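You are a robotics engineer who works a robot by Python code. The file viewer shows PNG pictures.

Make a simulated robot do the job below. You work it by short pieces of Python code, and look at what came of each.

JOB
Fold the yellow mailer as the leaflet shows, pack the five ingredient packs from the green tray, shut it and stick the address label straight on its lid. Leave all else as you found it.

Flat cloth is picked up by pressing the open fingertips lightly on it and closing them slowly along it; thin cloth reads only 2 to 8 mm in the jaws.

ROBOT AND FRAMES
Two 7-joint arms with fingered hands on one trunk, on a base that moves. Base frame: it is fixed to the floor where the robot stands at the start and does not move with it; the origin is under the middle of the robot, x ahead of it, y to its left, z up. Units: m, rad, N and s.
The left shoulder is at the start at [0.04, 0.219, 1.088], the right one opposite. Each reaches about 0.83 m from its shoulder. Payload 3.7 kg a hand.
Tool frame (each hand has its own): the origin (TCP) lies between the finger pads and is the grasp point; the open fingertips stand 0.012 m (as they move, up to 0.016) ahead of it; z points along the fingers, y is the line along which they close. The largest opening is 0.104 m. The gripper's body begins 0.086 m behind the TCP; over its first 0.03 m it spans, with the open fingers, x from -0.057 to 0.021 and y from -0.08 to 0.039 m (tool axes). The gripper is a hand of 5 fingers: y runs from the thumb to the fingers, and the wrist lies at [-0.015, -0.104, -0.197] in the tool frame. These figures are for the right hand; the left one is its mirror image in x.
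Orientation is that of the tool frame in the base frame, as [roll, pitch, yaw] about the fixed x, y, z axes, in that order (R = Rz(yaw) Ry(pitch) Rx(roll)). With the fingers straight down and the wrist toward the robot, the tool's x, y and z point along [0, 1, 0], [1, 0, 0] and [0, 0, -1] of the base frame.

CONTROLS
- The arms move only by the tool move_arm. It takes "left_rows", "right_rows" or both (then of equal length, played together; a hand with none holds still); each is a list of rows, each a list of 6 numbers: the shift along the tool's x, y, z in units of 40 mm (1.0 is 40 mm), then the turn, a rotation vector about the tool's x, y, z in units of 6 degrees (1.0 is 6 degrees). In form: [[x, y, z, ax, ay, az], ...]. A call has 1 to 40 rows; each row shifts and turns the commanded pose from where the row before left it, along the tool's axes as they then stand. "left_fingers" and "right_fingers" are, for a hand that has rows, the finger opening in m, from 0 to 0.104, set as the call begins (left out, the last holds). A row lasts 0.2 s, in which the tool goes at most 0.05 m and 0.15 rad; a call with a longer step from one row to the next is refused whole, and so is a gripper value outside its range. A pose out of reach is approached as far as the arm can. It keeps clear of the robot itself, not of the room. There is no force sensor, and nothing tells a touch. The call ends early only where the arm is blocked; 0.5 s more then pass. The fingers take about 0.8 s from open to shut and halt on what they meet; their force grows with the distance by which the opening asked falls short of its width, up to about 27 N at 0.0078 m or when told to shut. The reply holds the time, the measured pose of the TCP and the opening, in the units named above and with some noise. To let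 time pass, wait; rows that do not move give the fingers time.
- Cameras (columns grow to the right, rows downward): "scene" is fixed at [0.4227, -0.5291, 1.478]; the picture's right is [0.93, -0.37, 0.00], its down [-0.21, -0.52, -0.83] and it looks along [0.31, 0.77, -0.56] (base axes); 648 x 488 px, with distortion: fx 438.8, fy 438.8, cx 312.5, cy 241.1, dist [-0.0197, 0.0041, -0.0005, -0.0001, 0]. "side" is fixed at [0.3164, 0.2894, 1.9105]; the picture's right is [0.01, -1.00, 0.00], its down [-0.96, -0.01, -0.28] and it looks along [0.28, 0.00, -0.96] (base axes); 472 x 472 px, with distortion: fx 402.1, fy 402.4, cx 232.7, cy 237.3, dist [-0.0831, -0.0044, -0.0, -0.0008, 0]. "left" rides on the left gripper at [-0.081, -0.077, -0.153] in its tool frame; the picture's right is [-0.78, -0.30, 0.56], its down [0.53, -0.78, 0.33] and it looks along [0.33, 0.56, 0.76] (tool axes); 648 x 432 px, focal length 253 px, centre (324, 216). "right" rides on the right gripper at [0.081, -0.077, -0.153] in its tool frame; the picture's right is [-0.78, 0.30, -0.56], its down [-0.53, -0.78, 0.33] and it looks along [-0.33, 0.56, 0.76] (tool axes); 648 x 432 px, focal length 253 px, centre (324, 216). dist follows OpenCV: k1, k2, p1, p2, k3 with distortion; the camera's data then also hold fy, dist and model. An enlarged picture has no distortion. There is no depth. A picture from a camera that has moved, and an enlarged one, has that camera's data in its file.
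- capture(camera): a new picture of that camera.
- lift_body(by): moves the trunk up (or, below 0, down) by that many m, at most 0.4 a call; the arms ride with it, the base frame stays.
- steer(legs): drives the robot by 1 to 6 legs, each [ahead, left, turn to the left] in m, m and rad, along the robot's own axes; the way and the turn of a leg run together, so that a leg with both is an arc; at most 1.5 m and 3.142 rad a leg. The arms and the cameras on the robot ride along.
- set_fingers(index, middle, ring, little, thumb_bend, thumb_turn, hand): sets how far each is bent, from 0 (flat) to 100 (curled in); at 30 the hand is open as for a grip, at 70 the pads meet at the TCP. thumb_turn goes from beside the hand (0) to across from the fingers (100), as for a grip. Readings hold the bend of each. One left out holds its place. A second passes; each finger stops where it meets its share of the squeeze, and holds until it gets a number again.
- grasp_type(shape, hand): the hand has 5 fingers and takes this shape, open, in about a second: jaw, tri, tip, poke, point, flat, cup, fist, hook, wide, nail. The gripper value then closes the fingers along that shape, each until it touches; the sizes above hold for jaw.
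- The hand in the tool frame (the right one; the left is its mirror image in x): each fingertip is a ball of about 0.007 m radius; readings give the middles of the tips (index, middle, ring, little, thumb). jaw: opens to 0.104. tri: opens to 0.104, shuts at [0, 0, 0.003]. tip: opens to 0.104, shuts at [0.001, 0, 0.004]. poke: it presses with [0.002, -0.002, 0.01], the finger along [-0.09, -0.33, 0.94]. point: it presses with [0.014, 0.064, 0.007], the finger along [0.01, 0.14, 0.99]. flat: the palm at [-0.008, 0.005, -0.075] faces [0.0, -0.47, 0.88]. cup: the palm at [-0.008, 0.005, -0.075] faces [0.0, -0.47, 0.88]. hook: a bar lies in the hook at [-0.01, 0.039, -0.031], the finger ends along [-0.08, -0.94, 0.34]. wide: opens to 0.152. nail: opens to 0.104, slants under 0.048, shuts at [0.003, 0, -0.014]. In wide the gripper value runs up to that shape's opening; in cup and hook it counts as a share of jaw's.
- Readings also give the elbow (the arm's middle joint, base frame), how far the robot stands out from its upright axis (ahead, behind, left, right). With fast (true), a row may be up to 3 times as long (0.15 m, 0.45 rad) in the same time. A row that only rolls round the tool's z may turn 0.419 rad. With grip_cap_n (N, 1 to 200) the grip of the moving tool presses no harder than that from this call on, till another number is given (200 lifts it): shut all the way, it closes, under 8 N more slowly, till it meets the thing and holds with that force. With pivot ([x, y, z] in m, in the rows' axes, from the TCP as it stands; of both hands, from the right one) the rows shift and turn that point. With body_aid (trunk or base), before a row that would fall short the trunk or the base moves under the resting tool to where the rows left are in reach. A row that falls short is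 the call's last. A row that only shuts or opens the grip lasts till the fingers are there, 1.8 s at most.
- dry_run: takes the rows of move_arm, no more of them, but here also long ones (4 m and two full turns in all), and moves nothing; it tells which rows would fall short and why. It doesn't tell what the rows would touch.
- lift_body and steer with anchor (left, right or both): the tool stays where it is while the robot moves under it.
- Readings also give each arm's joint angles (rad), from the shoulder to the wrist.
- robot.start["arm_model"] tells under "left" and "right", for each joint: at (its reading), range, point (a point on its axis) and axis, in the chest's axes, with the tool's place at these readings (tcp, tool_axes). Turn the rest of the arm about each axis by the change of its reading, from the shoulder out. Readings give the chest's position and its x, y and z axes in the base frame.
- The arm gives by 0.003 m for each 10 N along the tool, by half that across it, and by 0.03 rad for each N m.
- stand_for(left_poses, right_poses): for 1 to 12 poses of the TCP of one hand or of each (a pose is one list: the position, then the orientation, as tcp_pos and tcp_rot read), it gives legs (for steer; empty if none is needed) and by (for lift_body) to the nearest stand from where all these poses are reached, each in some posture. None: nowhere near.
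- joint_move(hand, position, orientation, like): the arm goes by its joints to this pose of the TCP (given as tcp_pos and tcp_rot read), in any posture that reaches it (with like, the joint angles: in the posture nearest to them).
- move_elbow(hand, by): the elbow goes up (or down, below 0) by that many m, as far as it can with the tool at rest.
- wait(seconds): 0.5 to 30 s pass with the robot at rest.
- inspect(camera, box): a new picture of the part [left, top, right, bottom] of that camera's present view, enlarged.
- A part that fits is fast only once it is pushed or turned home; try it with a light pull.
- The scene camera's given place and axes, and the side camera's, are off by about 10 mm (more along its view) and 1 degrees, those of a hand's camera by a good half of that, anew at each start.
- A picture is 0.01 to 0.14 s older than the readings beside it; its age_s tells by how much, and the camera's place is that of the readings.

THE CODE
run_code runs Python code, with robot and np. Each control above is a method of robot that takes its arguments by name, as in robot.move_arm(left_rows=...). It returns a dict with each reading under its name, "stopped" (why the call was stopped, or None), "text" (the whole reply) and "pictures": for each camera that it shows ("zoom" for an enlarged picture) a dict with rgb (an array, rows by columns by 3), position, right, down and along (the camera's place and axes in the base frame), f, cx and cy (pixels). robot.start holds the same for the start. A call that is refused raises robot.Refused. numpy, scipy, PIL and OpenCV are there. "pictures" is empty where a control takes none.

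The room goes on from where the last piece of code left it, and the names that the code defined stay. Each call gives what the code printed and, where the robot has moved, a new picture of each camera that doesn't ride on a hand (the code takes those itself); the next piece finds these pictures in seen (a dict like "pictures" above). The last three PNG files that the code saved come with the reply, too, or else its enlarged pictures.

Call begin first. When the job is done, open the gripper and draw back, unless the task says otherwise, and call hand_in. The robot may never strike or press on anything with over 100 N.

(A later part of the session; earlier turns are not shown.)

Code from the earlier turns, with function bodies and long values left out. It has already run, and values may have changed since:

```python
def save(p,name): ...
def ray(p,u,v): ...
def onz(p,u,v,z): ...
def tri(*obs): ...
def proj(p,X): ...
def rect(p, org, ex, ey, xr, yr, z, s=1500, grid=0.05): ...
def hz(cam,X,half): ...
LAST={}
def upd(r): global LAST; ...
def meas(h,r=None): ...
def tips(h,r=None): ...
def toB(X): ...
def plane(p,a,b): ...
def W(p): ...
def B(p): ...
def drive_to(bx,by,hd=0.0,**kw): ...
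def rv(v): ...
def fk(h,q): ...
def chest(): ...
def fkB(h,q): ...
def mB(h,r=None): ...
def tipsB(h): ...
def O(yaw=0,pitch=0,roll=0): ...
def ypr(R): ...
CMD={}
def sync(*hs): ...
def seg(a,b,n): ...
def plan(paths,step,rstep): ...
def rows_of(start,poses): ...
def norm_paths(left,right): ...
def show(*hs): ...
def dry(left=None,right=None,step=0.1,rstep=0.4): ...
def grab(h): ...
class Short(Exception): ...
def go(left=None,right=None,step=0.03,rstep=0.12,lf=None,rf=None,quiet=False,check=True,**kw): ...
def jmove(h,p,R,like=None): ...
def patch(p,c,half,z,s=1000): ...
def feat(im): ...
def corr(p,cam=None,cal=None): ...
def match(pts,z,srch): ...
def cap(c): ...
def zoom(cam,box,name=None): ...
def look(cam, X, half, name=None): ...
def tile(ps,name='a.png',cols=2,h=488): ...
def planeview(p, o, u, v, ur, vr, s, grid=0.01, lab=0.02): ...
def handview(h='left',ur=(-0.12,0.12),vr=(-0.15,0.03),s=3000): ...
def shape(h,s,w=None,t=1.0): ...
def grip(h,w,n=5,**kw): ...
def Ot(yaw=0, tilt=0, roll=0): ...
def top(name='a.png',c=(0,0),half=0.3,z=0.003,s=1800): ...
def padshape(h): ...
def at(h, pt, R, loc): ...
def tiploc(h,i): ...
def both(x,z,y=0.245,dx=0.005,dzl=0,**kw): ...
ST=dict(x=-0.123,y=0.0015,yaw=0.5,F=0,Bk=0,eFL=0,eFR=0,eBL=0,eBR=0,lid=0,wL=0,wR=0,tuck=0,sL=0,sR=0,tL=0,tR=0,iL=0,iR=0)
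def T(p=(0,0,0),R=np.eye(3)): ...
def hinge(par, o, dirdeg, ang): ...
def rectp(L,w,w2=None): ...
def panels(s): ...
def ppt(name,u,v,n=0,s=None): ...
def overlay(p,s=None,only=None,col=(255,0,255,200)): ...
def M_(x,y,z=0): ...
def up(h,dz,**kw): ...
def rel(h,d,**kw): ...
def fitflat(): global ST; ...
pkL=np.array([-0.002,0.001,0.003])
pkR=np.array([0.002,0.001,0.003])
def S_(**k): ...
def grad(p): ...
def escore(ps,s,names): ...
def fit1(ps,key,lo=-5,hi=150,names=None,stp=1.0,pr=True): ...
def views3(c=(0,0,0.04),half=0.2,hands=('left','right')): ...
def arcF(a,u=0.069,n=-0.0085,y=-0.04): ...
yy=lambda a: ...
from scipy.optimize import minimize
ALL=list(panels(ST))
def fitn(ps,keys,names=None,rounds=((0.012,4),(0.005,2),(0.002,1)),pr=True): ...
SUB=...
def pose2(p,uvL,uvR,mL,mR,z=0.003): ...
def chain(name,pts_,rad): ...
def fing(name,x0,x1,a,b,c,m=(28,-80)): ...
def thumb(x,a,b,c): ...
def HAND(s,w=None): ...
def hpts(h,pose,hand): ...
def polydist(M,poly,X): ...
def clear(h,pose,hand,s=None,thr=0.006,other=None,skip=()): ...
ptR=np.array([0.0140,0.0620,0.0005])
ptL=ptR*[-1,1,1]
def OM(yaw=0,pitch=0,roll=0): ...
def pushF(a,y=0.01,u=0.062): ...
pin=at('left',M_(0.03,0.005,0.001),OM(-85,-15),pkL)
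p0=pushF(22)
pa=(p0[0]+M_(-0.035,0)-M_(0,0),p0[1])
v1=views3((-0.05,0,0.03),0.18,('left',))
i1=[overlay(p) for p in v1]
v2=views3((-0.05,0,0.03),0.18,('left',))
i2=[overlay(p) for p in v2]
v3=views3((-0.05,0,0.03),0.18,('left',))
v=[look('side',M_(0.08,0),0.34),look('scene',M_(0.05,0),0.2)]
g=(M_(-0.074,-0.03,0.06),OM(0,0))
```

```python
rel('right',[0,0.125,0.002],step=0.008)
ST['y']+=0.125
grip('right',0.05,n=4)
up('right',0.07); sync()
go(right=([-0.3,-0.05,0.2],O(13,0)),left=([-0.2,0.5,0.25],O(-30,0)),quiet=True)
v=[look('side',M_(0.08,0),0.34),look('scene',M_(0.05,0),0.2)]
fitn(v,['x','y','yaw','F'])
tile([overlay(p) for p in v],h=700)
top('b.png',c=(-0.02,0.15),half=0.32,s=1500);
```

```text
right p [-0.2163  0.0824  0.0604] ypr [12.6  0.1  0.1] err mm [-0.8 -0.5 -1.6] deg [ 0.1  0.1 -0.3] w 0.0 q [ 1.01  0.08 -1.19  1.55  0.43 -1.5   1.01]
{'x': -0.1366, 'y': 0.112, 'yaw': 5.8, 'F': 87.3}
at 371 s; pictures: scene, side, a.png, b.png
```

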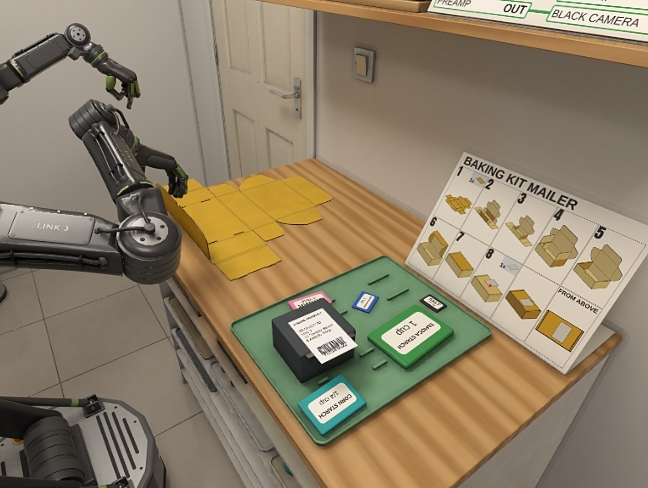

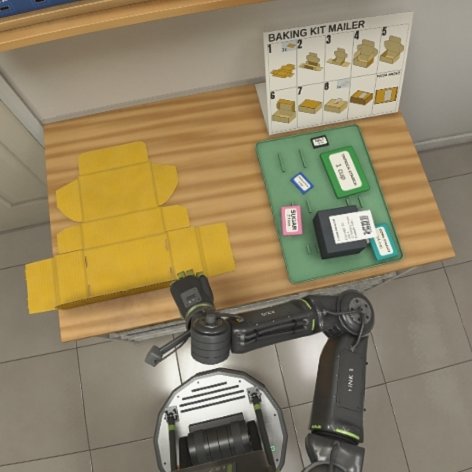

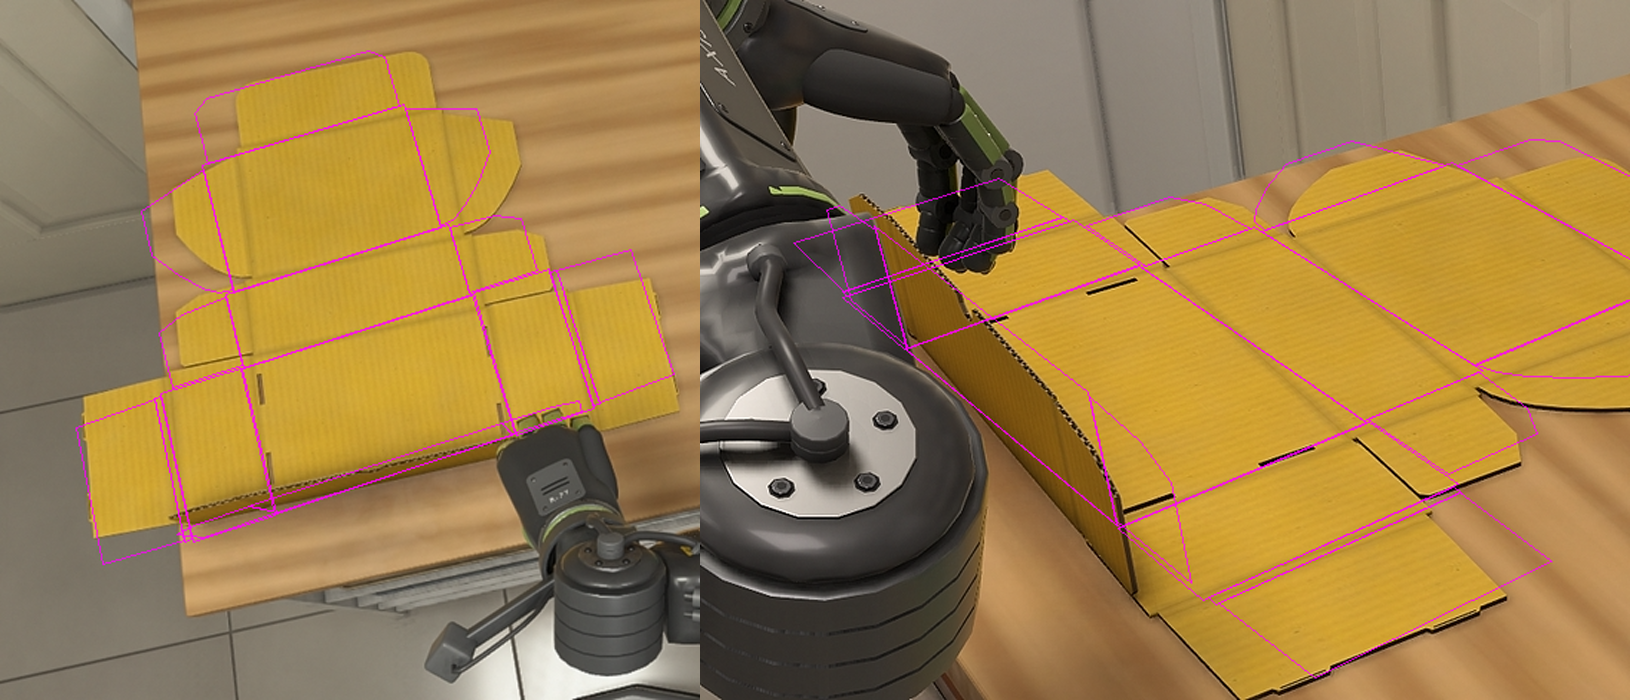

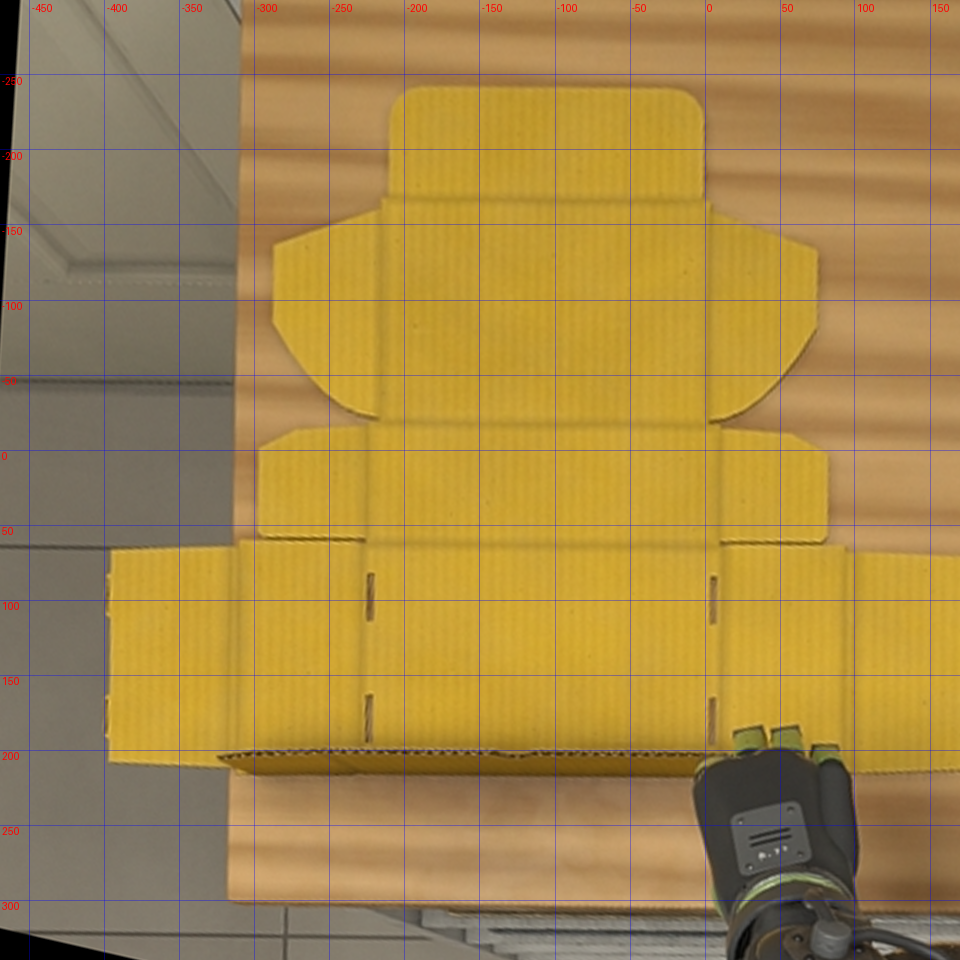

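```python
ST.update(x=-0.139,y=0.109,yaw=-0.5,F=92)
FLAT=lambda:[n for n in ALL if n not in SUB['F']]
fitn(v,['x','y','yaw','F'],rounds=((0.004,1.5),(0.002,1)))
go(right=([-0.3,-0.15,0.2],O(13,0)),quiet=True)
drive_to(-0.68,0.15); sync()
go(left=(M_(-0.09,0.03,0.15),OM(0,0)),quiet=True)
shape('left','jaw',0.05,t=1.0)
g=(M_(-0.073,0.035,0.06),OM(0,0))
go(left=[(g[0]+[0,0,0.07],g[1]),g],step=0.015)
grip('left',0.0,n=6,grip_cap_n=20)
ST.update(x=-0.15,y=0.137,yaw=11)
go(left=(M_(-0.073,0.035,0.061),OM(0,0)),step=0.004,rstep=0.02)
grip('left',0.05,n=4)
up('left',0.09); sync()
go(left=([-0.2,0.5,0.22],O(-30,0)),quiet=True)
v=[look('side',M_(0.08,0),0.34),look('scene',M_(0.05,0),0.2)]
fitn(v,['x','y','yaw','F'])
tile([overlay(p) for p in v],h=700)
```

```text
{'x': -0.141, 'y': 0.1077, 'yaw': -0.3, 'F': 89.3}
robot at [-0.6811  0.1509] 0.5763197365804127
left p [-0.2123  0.1439  0.0588] ypr [-0.7  0.  -0.1] err mm [ 1.4  0.8 -1.2] deg [-0.1  0.  -0.3] w 0.0493 q [ 1.25  0.32 -1.53  1.87  0.61 -1.57  1.52]
left p [-0.227   0.1568  0.0609] ypr [11.   0.1  0.1] err mm [ 1.3 -0.6 -0.1] deg [0.  0.2 0. ] w 0.0 q [ 1.22  0.3  -1.51  1.91  0.6  -1.74  1.7 ]
{'x': -0.1397, 'y': 0.157, 'yaw': 18.0, 'F': 84.7}
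at 395 s; pictures: scene, side, a.png
```

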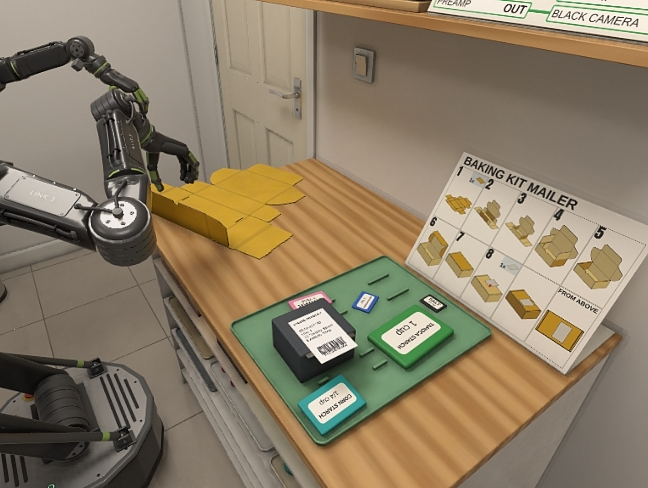

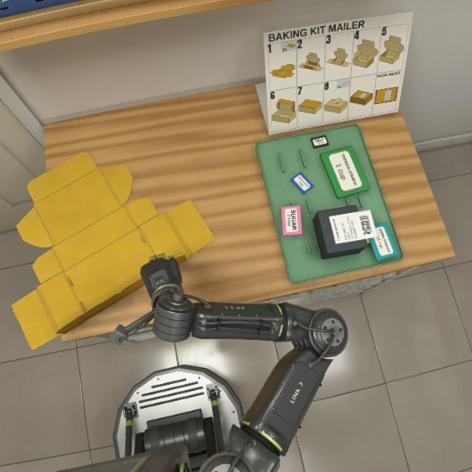

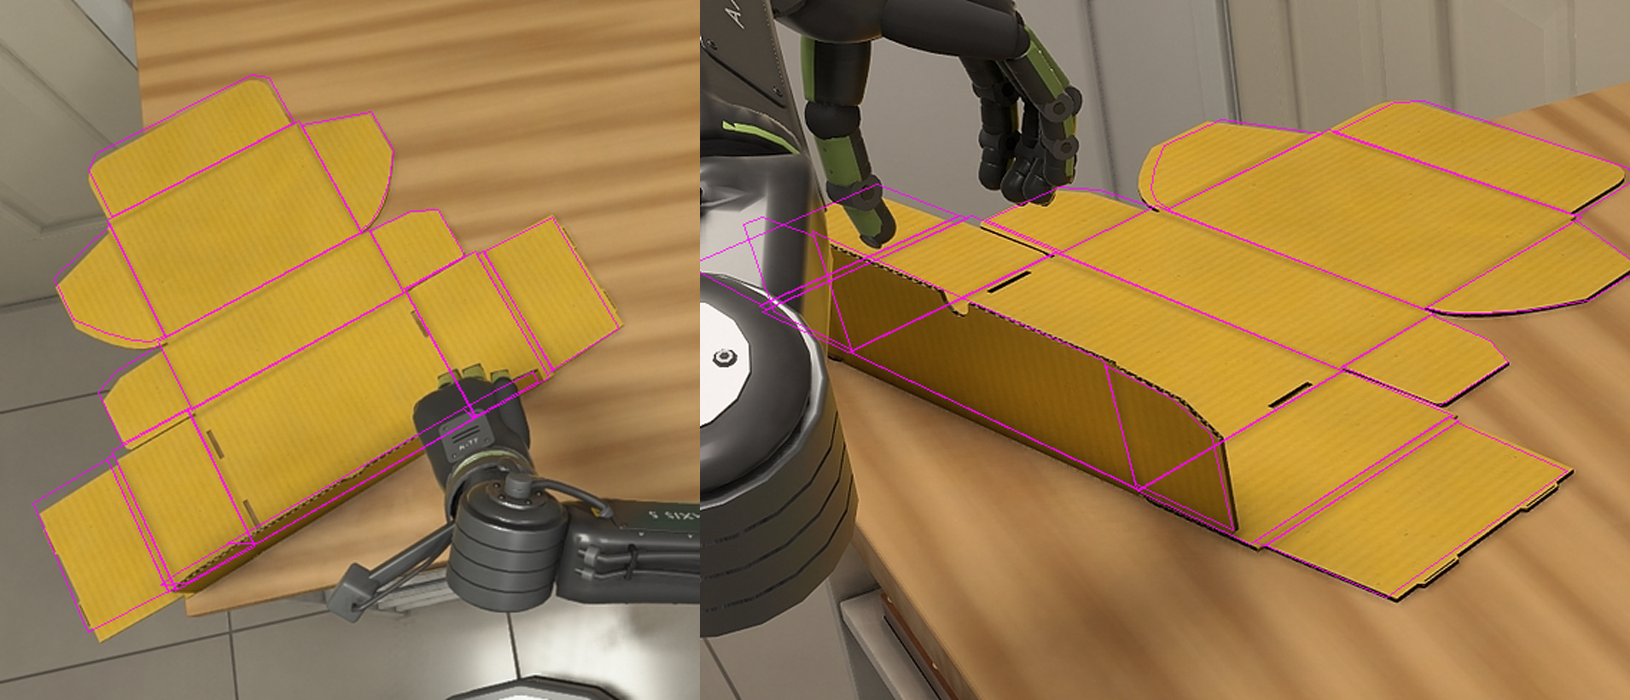

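```python
def fitnm(ps,keys,names=None,sc=None):
    names=names or ALL
    s=np.array([0.003 if k in('x','y') else (1.0 if k=='yaw' else 3.0) for k in keys]); x0=np.array([ST[k] for k in keys])
    f=lambda z:-escore(ps,S_(**dict(zip(keys,x0+z*s))),names)
    r=minimize(f,np.zeros(len(keys)),method='Nelder-Mead',options=dict(initial_simplex=np.vstack([np.zeros(len(keys)),np.eye(len(keys))]),xatol=0.05,fatol=1,maxfev=60*len(keys)))
    ST.update(dict(zip(keys,map(float,x0+r.x*s)))); print({k:round(ST[k],4 if k in 'xy' else 1) for k in keys},round(-r.fun))
ST.update(yaw=19.5,x=-0.143,F=90)
fitnm(v,['x','y','yaw'],FLAT()); fit1(v,'F',70,110,SUB['F'])
tile([overlay(p) for p in v],h=700)
for m in [(0.25,0.11),(0.25,0.18),(0.28,0.09),(0.12,0.118),(0,0.12),(0,0.2),(-0.07,0.2),(0.07,0.288),(-0.07,0.288)]: print(m,M_(*m))
```

```text
{'x': -0.1408, 'y': 0.1566, 'yaw': 19.4} 8517
F 86.0 score 1246 median 503
(0.25, 0.11) [0.0586 0.3433 0.    ]
(0.25, 0.18) [0.0354 0.4093 0.    ]
(0.28, 0.09) [0.0936 0.3343 0.    ]
(0.12, 0.118) [-0.0667  0.3077  0.    ]
(0, 0.12) [-0.1806  0.2698  0.    ]
(0, 0.2) [-0.2071  0.3453  0.    ]
(-0.07, 0.2) [-0.2731  0.3221  0.    ]
(0.07, 0.288) [-0.1702  0.4515  0.    ]
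(-0.07, 0.288) [-0.3023  0.4051  0.    ]
at 395 s; pictures: a.png
```

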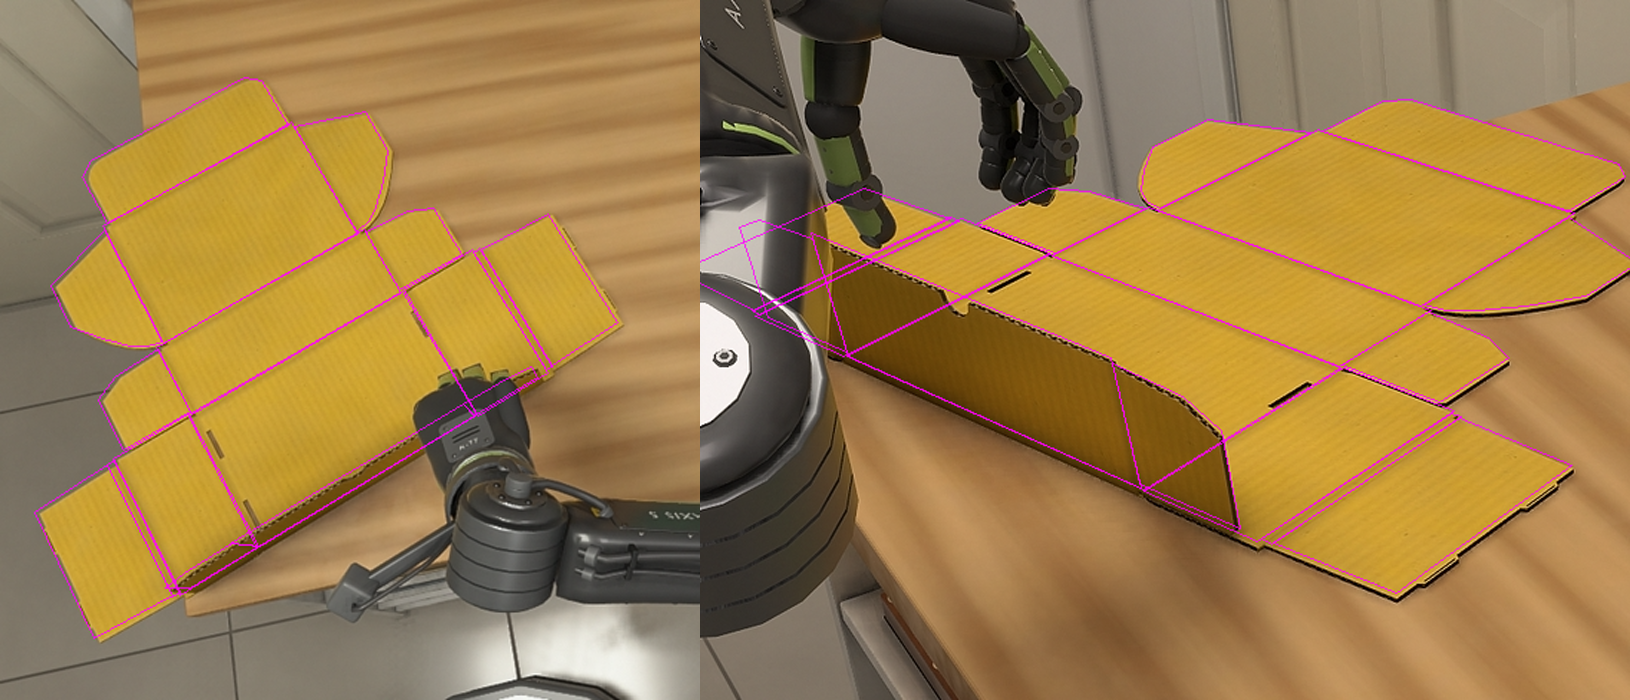

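```python
def wrist(h,pose): return pose[0]+pose[1]@np.array([0.015 if h=='left' else -0.015,-0.104,-0.197])
def shoulder(h,bx,by,hd,z=0.347):
    return np.array([bx,by,z])+rv([0,0,np.radians(hd)])@np.array([0.042,0.219 if h=='left' else -0.219,0])
def reach(h,poses,st): 
    d=[np.linalg.norm(wrist(h,p)-shoulder(h,*st)) for p in poses]; return np.round([min(d),max(d)],3)
def liftB(phi,y=0.148,r=0.172):
    p=M_(0.076+r*np.cos(np.radians(phi)),y,r*np.sin(np.radians(phi)))
    return at('left',p,OM(-78,-50),ptL)
pinR=at('right',M_(0.01,0.05,0.002),OM(10,-8),pkR)
L=[liftB(f) for f in range(-6,116,10)]
for st in [(-0.62,0.3,0),(-0.62,0.35,-10),(-0.6,0.42,-20),(-0.62,0.3,0,0.27),(-0.62,0.35,-10,0.27)]: print(st,reach('left',L,st),reach('right',[pinR],st))
print(wrist('left',L[0]),wrist('left',L[-1]))
for f in range(-6,116,10):
    a=max(0,f-13); s=S_(Bk=a,lid=min(20,max(0,f+3)),wL=min(15,max(0,f+3)))
    print(f,clear('left',liftB(f),HAND('point'),s,other=(pinR,HAND('poke'))),'|',clear('right',pinR,HAND('poke'),s,skip=('idxT','idx2')))
```

```text
(-0.62, 0.3, 0) [0.342 0.636] [0.365 0.365]
(-0.62, 0.35, -10) [0.313 0.601] [0.397 0.397]
(-0.6, 0.42, -20) [0.281 0.556] [0.42 0.42]
(-0.62, 0.3, 0, 0.27) [0.306 0.595] [0.338 0.338]
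(-0.62, 0.35, -10, 0.27) [0.273 0.558] [0.372 0.372]
[-0.0663  0.6135 -0.0182] [-0.2937  0.5336  0.1569]
-6 wristT/table:-66 wrist0/table:-65 th1/table:-58 ring2/table:-52 mid2/table:-51 camB/table:-49 palmT/table:-48 lit2/table:-46 midT/table:-46 palm1/table:-44 ringT/table:-42 cam0/table:-39 camT/table:-39 litT/table:-38 thT/table:-31 idxT/table:-25 idx2/table:-22 idx1/wL:-6 | 
4 wristT/table:-36 wrist0/table:-35 th1/table:-28 ring2/table:-22 mid2/table:-21 camB/table:-19 palmT/table:-18 lit2/table:-16 midT/table:-16 palm1/table:-14 ringT/table:-12 cam0/table:-9 camT/table:-9 idx2/wL:-8 litT/table:-8 idxT/wL:-4 thT/table:-1 idxT/table:5 | 
14 idxT/wL:-8 idx2/wL:-7 wristT/table:-7 wrist0/table:-6 th1/table:2 thT/wL:4 | 
24 idx1/wL:-9 idxT/wL:-4 thT/wL:6 | 
34 idx1/wL:-9 idxT/wL:-4 thT/wL:4 | 
44 idx1/wL:-9 idxT/wL:-4 thT/wL:2 th2/wL:6 | 
54 idx1/wL:-8 idxT/wL:-5 thT/wL:1 th2/wL:4 | 
64 idx1/wL:-6 idxT/wL:-5 thT/wL:0 th2/wL:3 | 
74 idx2/wL:-5 idxT/wL:-5 thT/wL:-1 th2/wL:3 | 
84 idx2/wL:-5 idxT/wL:-5 thT/wL:-1 th2/wL:3 | 
94 idxT/wL:-5 idx2/wL:-4 thT/wL:-1 th2/wL:3 | 
104 idxT/wL:-6 idx2/wL:-4 thT/wL:0 th2/wL:4 | 
114 idxT/wL:-6 idx2/wL:-4 thT/wL:0 th2/wL:4 |
at 395 s; pictures: none, as the robot has not moved
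```

```python
def boxdist(X,lo,hi): 
    d=np.maximum(np.array(lo)-X,X-np.array(hi)); return np.where((d<0).all(1),d.max(1),np.linalg.norm(np.maximum(d,0),axis=1))
OBST={'table':([-0.308,-0.82,-0.8],[0.37,0.316,0.001]),'tray':([-0.3,-0.665,0],[0.15,-0.322,0.016]),'holder':([-0.245,-0.58,0],[-0.1,-0.43,0.12]),'shelf':([0.14,-1,0.53],[0.45,1,0.6]),'wall':([0.385,-2,-1],[1,2,2]),'leaflet':([0.16,-0.82,0],[0.37,-0.385,0.27])}
def clear(h,pose,hand,s=None,thr=0.006,other=None,skip=()):
    n,X,r=hpts(h,pose,hand); out=[]; G=np.array([x.rstrip('0123456789T') for x in n])
    def add(k,d):
        d=np.where([x in skip for x in n],1,d)
        for g in set(G):
            m=np.where(G==g)[0]; i=m[np.argmin(d[m])]
            if d[i]<thr: out.append((round(d[i]*1000),n[i],k))
    for k,(M,poly) in panels(s or ST).items(): add(k,polydist(M,poly,X)-r)
    for k,(lo,hi) in OBST.items(): add(k,boxdist(X,lo,hi)-r)
    if other is not None:
        n2,X2,r2=hpts('left' if h=='right' else 'right',*other); add('otherhand',(np.linalg.norm(X[:,None]-X2[None],axis=2)-r2[None]).min(1)-r-0.005)
    return ' '.join('%s/%s:%d'%(b,c,a) for a,b,c in sorted(out))
def armclear(h):
    P=fkB(h,LAST[h+'_joint angles'])[2]; X=np.vstack([np.linspace(P[1],P[3],8),np.linspace(P[3],P[5],10)])
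    print(h,'elbow',P[3].round(3),'wrist',P[5].round(3),{k:round(float((boxdist(X,*b)-0.06).min()),3) for k,b in OBST.items() if (boxdist(X,*b)-0.06).min()<0.1})
go(left=([-0.3,0.5,0.22],O(-30,0)),right=([-0.3,-0.05,0.22],O(20,0)),quiet=True)
drive_to(-0.625,0.35,np.radians(-10)); upd(robot.lift_body(by=-0.06)); sync()
shape('right','poke',t=0); shape('left','point',t=1.5)
print(clear('left',liftB(-12),HAND('point')))
go(right=(pinR[0]+[0,0,0.11],pinR[1]),quiet=True); armclear('right')
go(right=(pinR[0]+[0,0,0.02],pinR[1]),quiet=True); armclear('right')
go(right=pinR,step=0.008); print(tipsB('right')[0]); armclear('right')
```

```text
robot at [-0.6192  0.3476] -10.53906148895756

right elbow [-0.415 -0.092  0.181] wrist [-0.253  0.125  0.295] {}
right elbow [-0.442 -0.09   0.138] wrist [-0.254  0.126  0.205] {}
right p [-0.1464  0.2052  0.0141] ypr [29.5 -8.8 -0. ] err mm [1.8 0.5 9.3] deg [ 0.4 -0.7  0.2] w 0.0 q [ 0.9   0.66 -1.06  1.93  0.78 -1.06  0.44]
[-0.1463  0.2076  0.0116]
right elbow [-0.447 -0.09   0.135] wrist [-0.255  0.124  0.192] {}
at 410 s; pictures: scene, side
```

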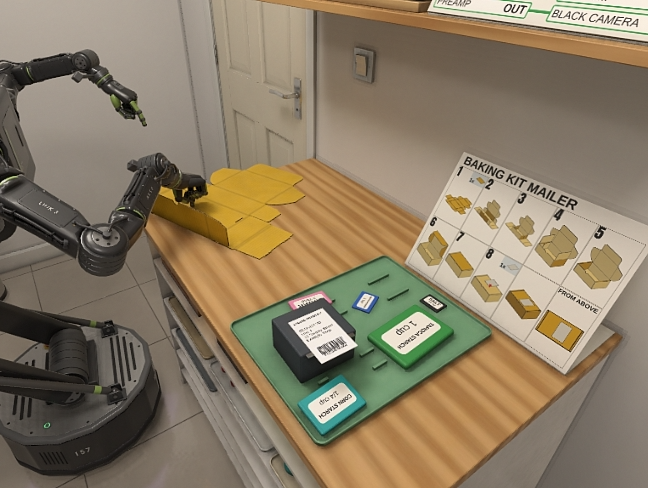

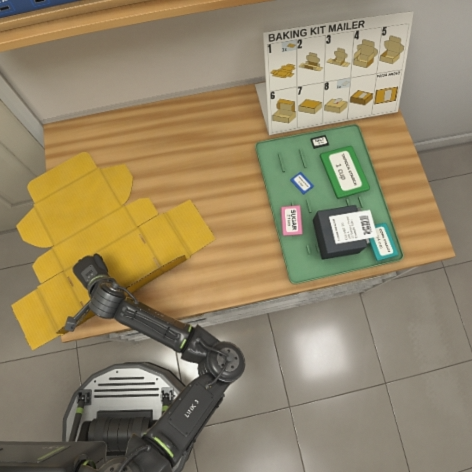

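```python
def off(pose,d): return (pose[0]+M_(*d)-M_(0,0,0),pose[1])
pA=off(liftB(-12),(0,0.08,0))
for p_ in [off(pA,(0,0,0.15)),off(pA,(0,0,0.08)),off(pA,(0,0,0.04)),pA,off(pA,(0,-0.04,0))]: print(clear('left',p_,HAND('point'),thr=0.015))
go(left=[off(pA,(0,0,0.15))]); armclear('left')
go(left=pA); armclear('left')
go(left=liftB(-12),step=0.015); armclear('left'); print(tipsB('left')[0])
tile([overlay(cap('left')),overlay(look('side',M_(0.1,0.1),0.25)),overlay(cap('right'))],cols=3)
```

```text
left p [0.0051 0.4948 0.0661] ypr [-58.6 -50.   -0.2] err mm [-0.   0.4 -1. ] deg [-0.1  0.1 -0.1] w 0.0 q [ 0.59  0.93 -0.63  1.37  2.58 -0.65 -1.56]
left elbow [-0.374  0.777  0.135] wrist [-0.095  0.687  0.114] {}
left p [ 0.0082  0.4946 -0.0835] ypr [-58.6 -49.9  -0.1] err mm [ 3.1  0.3 -0.6] deg [ 0.   0.1 -0. ] w 0.0 q [ 0.49  0.58 -0.4   0.87  2.43 -0.96 -1.89]
left elbow [-0.371  0.695  0.062] wrist [-0.094  0.688 -0.036] {}
left p [ 0.032   0.4176 -0.0849] ypr [-58.6 -49.9  -0.1] err mm [ 0.4 -1.2 -2. ] deg [ 0.   0.1 -0. ] w 0.0 q [ 0.6   0.43 -0.44  0.79  2.34 -0.87 -1.88]
left elbow [-0.344  0.645  0.059] wrist [-0.069  0.611 -0.037] {}
[ 0.0408  0.3766 -0.038 ]
at 416 s; pictures: scene, side, a.png
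```

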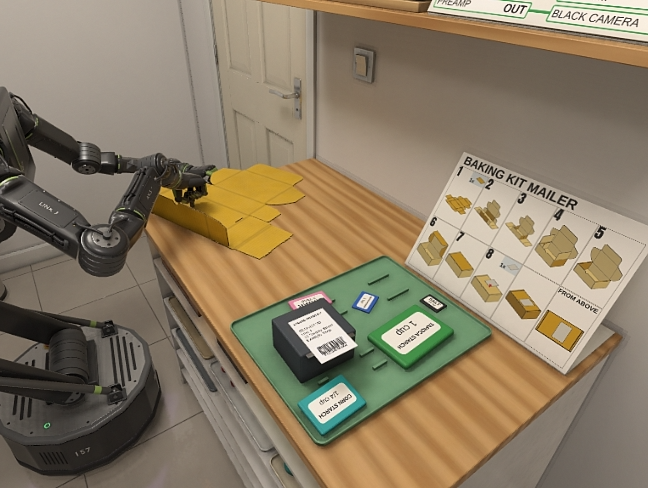

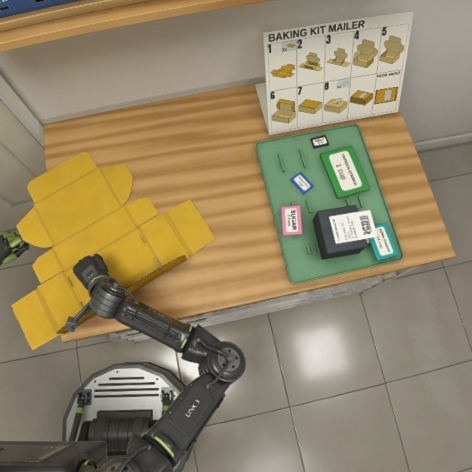

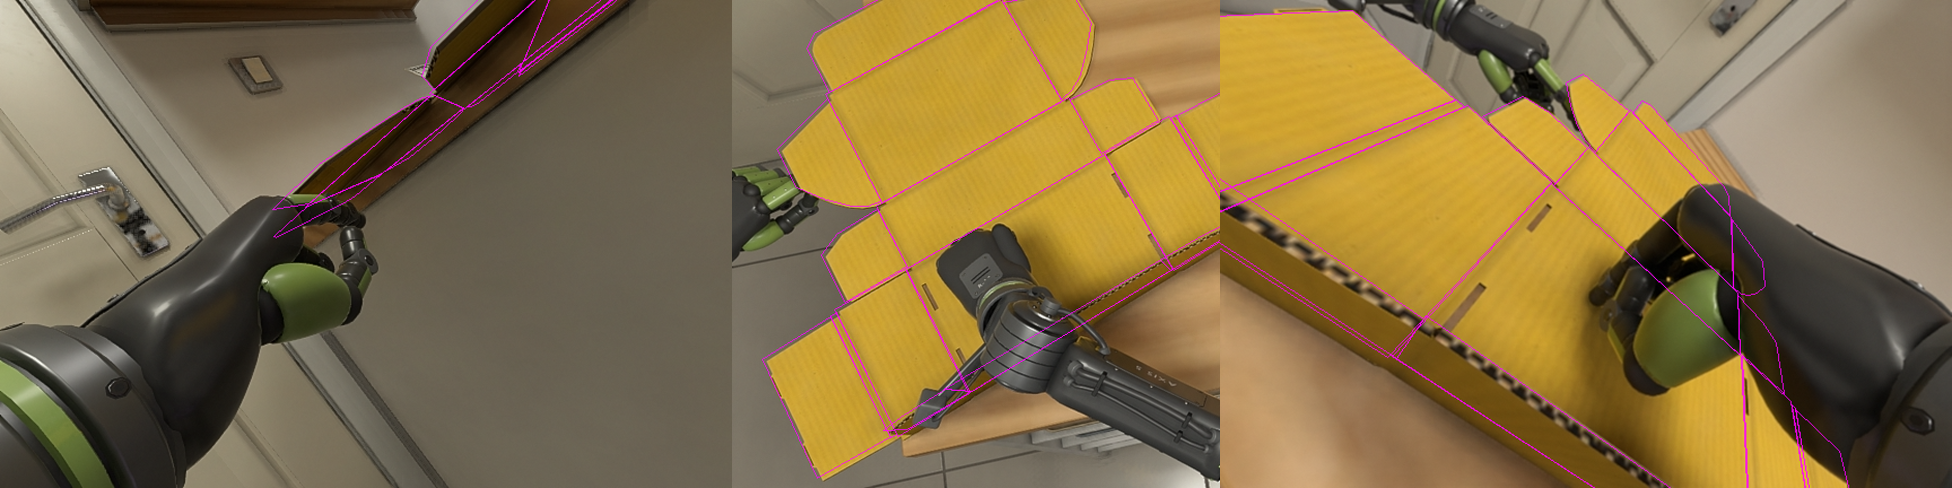

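```python
go(left=[liftB(f) for f in range(-8,56,4)],step=0.012)
ST.update(Bk=43,lid=18,wL=15)
v=views3((0.1,0.03,0.08),0.25,('right','left'))
fitn(v,['Bk','lid','wL'],rounds=((0,6),(0,3),(0,1)))
tile([overlay(p) for p in v]); show('right')
```

```text
left p [-0.0249  0.3979  0.0881] ypr [-58.5 -49.8  -0.2] err mm [ 2.3 -0.3 -0.3] deg [0.1 0.2 0. ] w 0.0959 q [ 0.61  0.86 -0.69  1.64  2.21 -0.38 -1.2 ]
{'Bk': 43.0, 'lid': 6.0, 'wL': 35.0}
right p [-0.147   0.2047  0.0124] ypr [29.5 -8.8  0.2] err mm [1.1 0.  7.6] deg [ 0.6 -0.6  0.2] w 0.0 q [ 0.9   0.66 -1.06  1.94  0.79 -1.06  0.44]
at 423 s; pictures: scene, side, a.png
```

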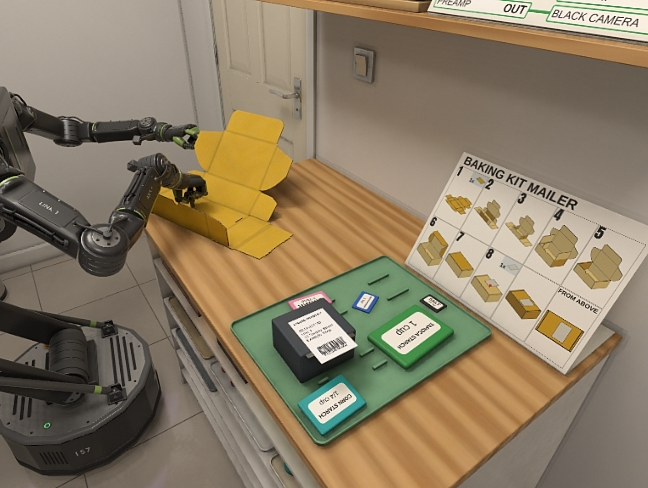

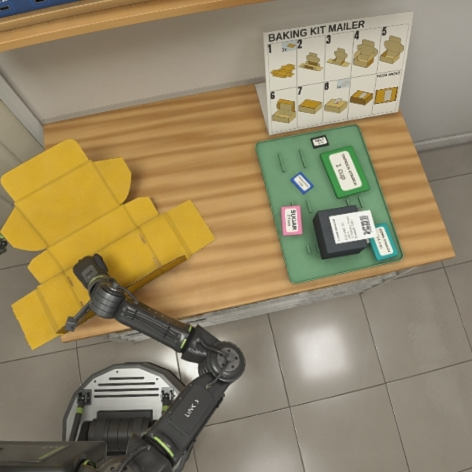

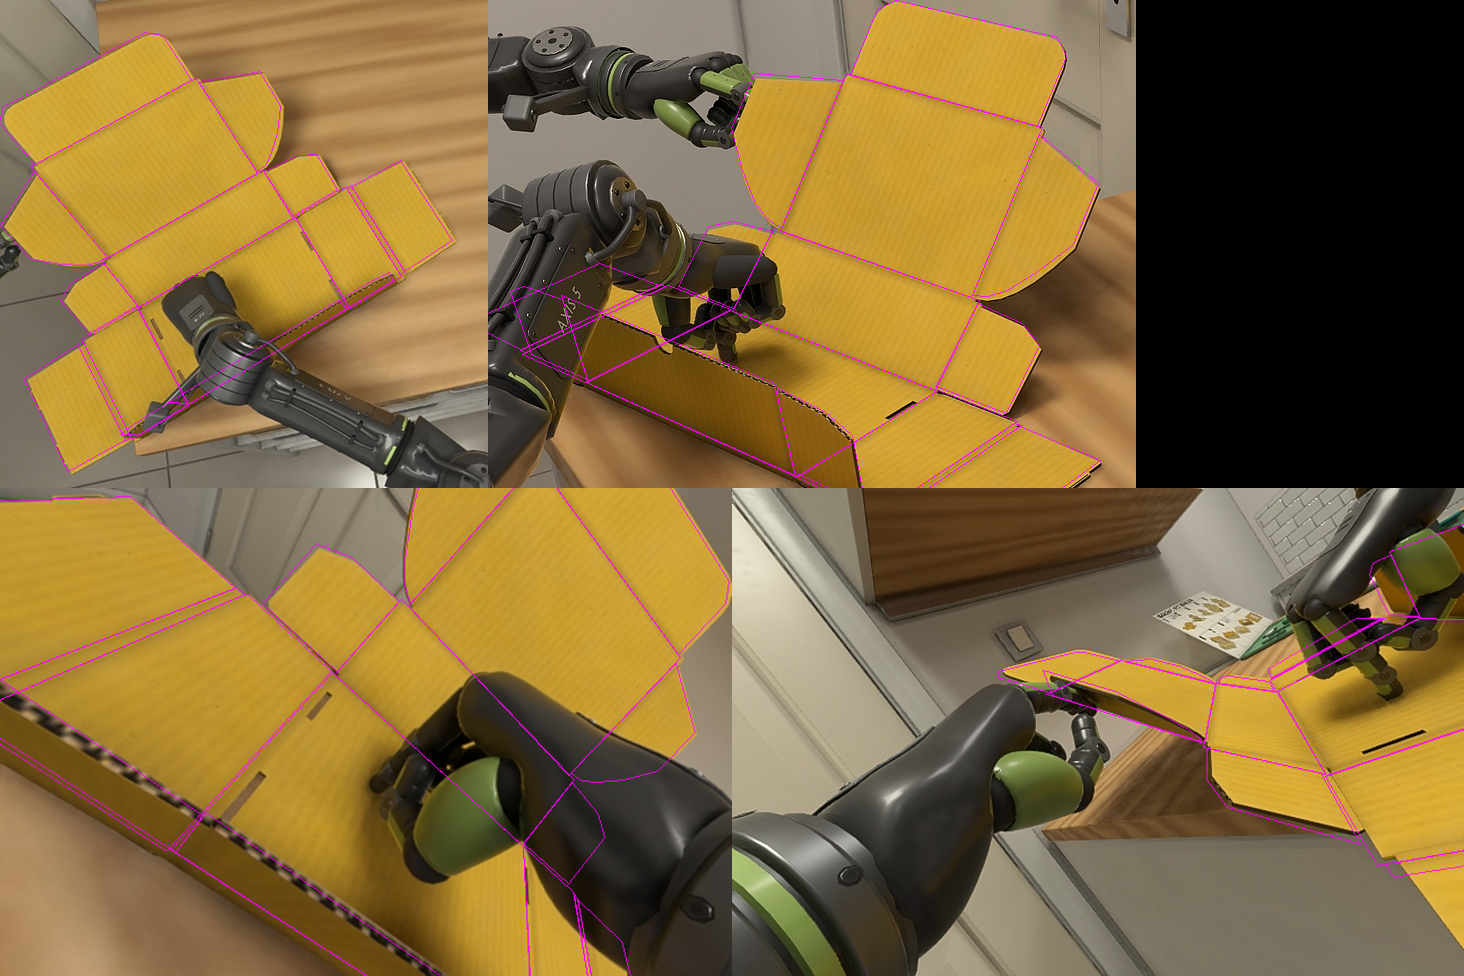

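```python
go(left=[liftB(f,y=np.interp(f,[52,72],[0.148,0.118])) for f in range(56,101,4)],step=0.012)
ST.update(Bk=88,lid=15,wL=20)
v=views3((0.06,0.03,0.12),0.25,('right','left'))
fitn(v,['Bk','lid','wL'],rounds=((0,6),(0,3),(0,1)))
fitnm(v,['x','y','yaw','Bk','lid'])
tile([overlay(p) for p in v]); show('right')
```

```text
left p [-0.1429  0.3255  0.1222] ypr [-58.5 -49.8  -0.2] err mm [ 2.5  0.6 -0. ] deg [0.1 0.2 0. ] w 0.0 q [ 1.25  1.07 -1.65  2.16  2.37  0.33 -1.08]
{'Bk': 97.3, 'lid': 6.3, 'wL': 22.7}
{'x': -0.1419, 'y': 0.1549, 'yaw': 19.5, 'Bk': 97.1, 'lid': 6.3} 12710
right p [-0.1473  0.2045  0.0124] ypr [29.5 -8.8  0.2] err mm [ 0.9 -0.2  7.6] deg [ 0.6 -0.6  0.2] w 0.0 q [ 0.91  0.66 -1.06  1.94  0.79 -1.06  0.44]
at 428 s; pictures: scene, side, a.png
```

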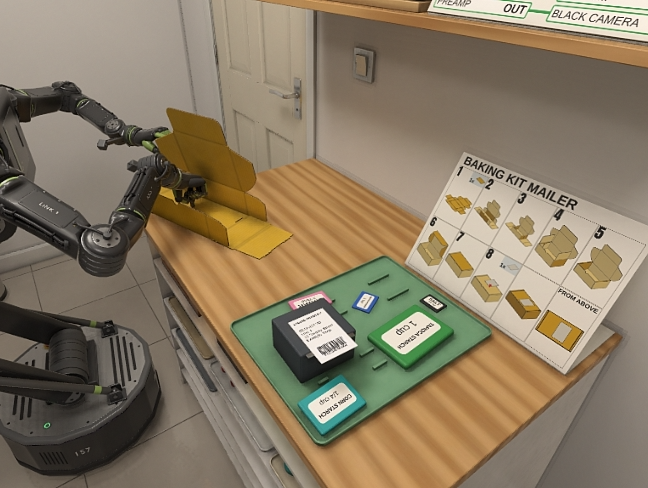

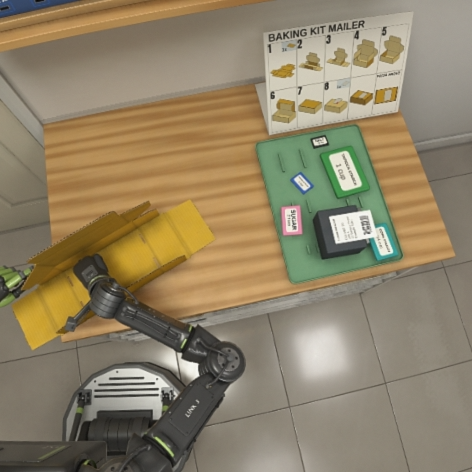

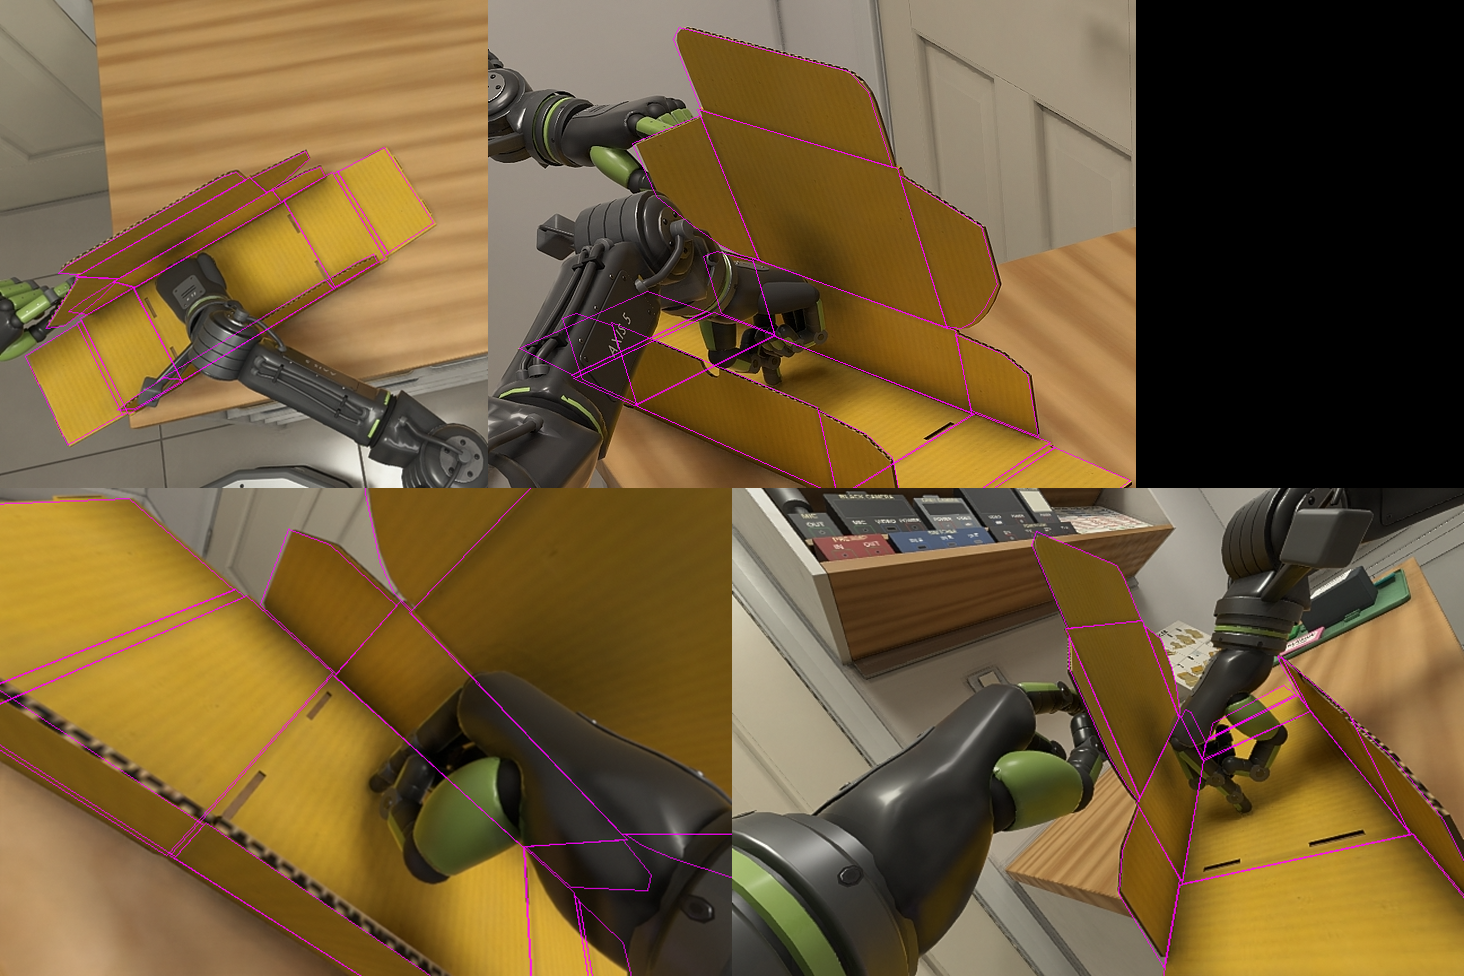

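```python
go(left=[liftB(f,y=0.118) for f in range(96,39,-4)],step=0.015)
ST.update(Bk=52,lid=0,wL=5)
v=views3((0.1,0.03,0.1),0.25,('right','left'))
fitn(v,['Bk','lid','wL'],rounds=((0,6),(0,3),(0,1)))
tile([overlay(p) for p in v])
jwR=np.array([0.006,0.058,0.004])
for x in (-0.02,-0.03,-0.04):
  for pt in (0,-2):
    pn=at('right',M_(x,0.07,0.0095),OM(0,pt),jwR)
    print(x,pt,[clear('right',pn,HAND('jaw',0.104),S_(Bk=a,lid=5,wL=20),skip=('idxT','idx2','midT','mid2','ringT','ring2'),thr=0.003) for a in (125,135)])
for tl in (-25,-35):
  for yw in (70,90):
    pn=at('right',M_(-0.035,-0.10,0.0095),OM(yw,tl),ptR)
    print(yw,tl,[clear('right',pn,HAND('point'),S_(Bk=a,lid=5,wL=20),skip=('idxT','idx2'),thr=0.003) for a in (125,135)])
```

```text
left p [0.0058 0.3767 0.0628] ypr [-58.6 -49.8  -0.1] err mm [ 0.3 -0.4 -0.6] deg [ 0.1  0.1 -0.2] w 0.0958 q [ 0.63  0.69 -0.63  1.45  2.14 -0.48 -1.26]
{'Bk': 52.0, 'lid': 1.3, 'wL': 15.0}
-0.02 0 ['', 'wrist0/tuck:-27']
-0.02 -2 ['thT/table:-1', 'wrist0/tuck:-19 thT/table:-1']
-0.03 0 ['lit0/F:2', 'wrist0/tuck:-18 lit0/F:2']
-0.03 -2 ['lit0/F:-1 thT/table:-1', 'wrist0/tuck:-10 lit0/F:-1 thT/table:-1']
-0.04 0 ['lit0/F:-6 ring0/F:1 palm0/F:2', 'wrist0/tuck:-9 lit0/F:-6 ring0/F:1 palm0/F:2']
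-0.04 -2 ['lit0/F:-8 ring0/F:-2 palm0/F:0 thT/table:0 idx0/F:1 mid0/F:3', 'lit0/F:-8 ring0/F:-2 wrist0/tuck:-2 palm0/F:0 thT/table:0 idx0/F:1 mid0/F:3']
70 -25 ['th0/eFR:-6 mid2/sR:2 th2/sR:2', 'th0/eFR:-6 mid2/sR:2 th2/sR:2']
90 -25 ['palm0/eBR:-1 lit0/eBR:1 mid2/sR:2 th2/sR:2', 'lit0/eBR:-9 palm0/eBR:1 mid2/sR:2 th2/sR:2']
70 -35 ['ring2/sR:-9 th1/sR:-9 mid2/sR:-8 mid2/table:-8 ring2/table:-7 th0/eFR:-7 th1/table:-7 lit2/sR:-1 th0/tR:-1 lit2/table:1 th0/iR:3', 'ring2/sR:-9 th1/sR:-9 mid2/sR:-8 mid2/table:-8 ring2/table:-7 th0/eFR:-7 th1/table:-7 lit2/sR:-1 th0/tR:-1 lit2/table:1 th0/iR:3']
90 -35 ['ring2/sR:-9 th1/sR:-9 mid2/sR:-8 mid2/table:-8 ring2/table:-7 th1/table:-7 th0/tR:-5 lit2/sR:-1 th0/iR:-1 lit2/table:1 palm0/eBR:1', 'ring2/sR:-9 th1/sR:-9 mid2/sR:-8 mid2/table:-8 palm0/eBR:-7 ring2/table:-7 th1/table:-7 lit0/eBR:-6 th0/tR:-5 lit2/sR:-1 th0/iR:-1 lit2/table:1']
at 432 s; pictures: scene, side, a.png
```

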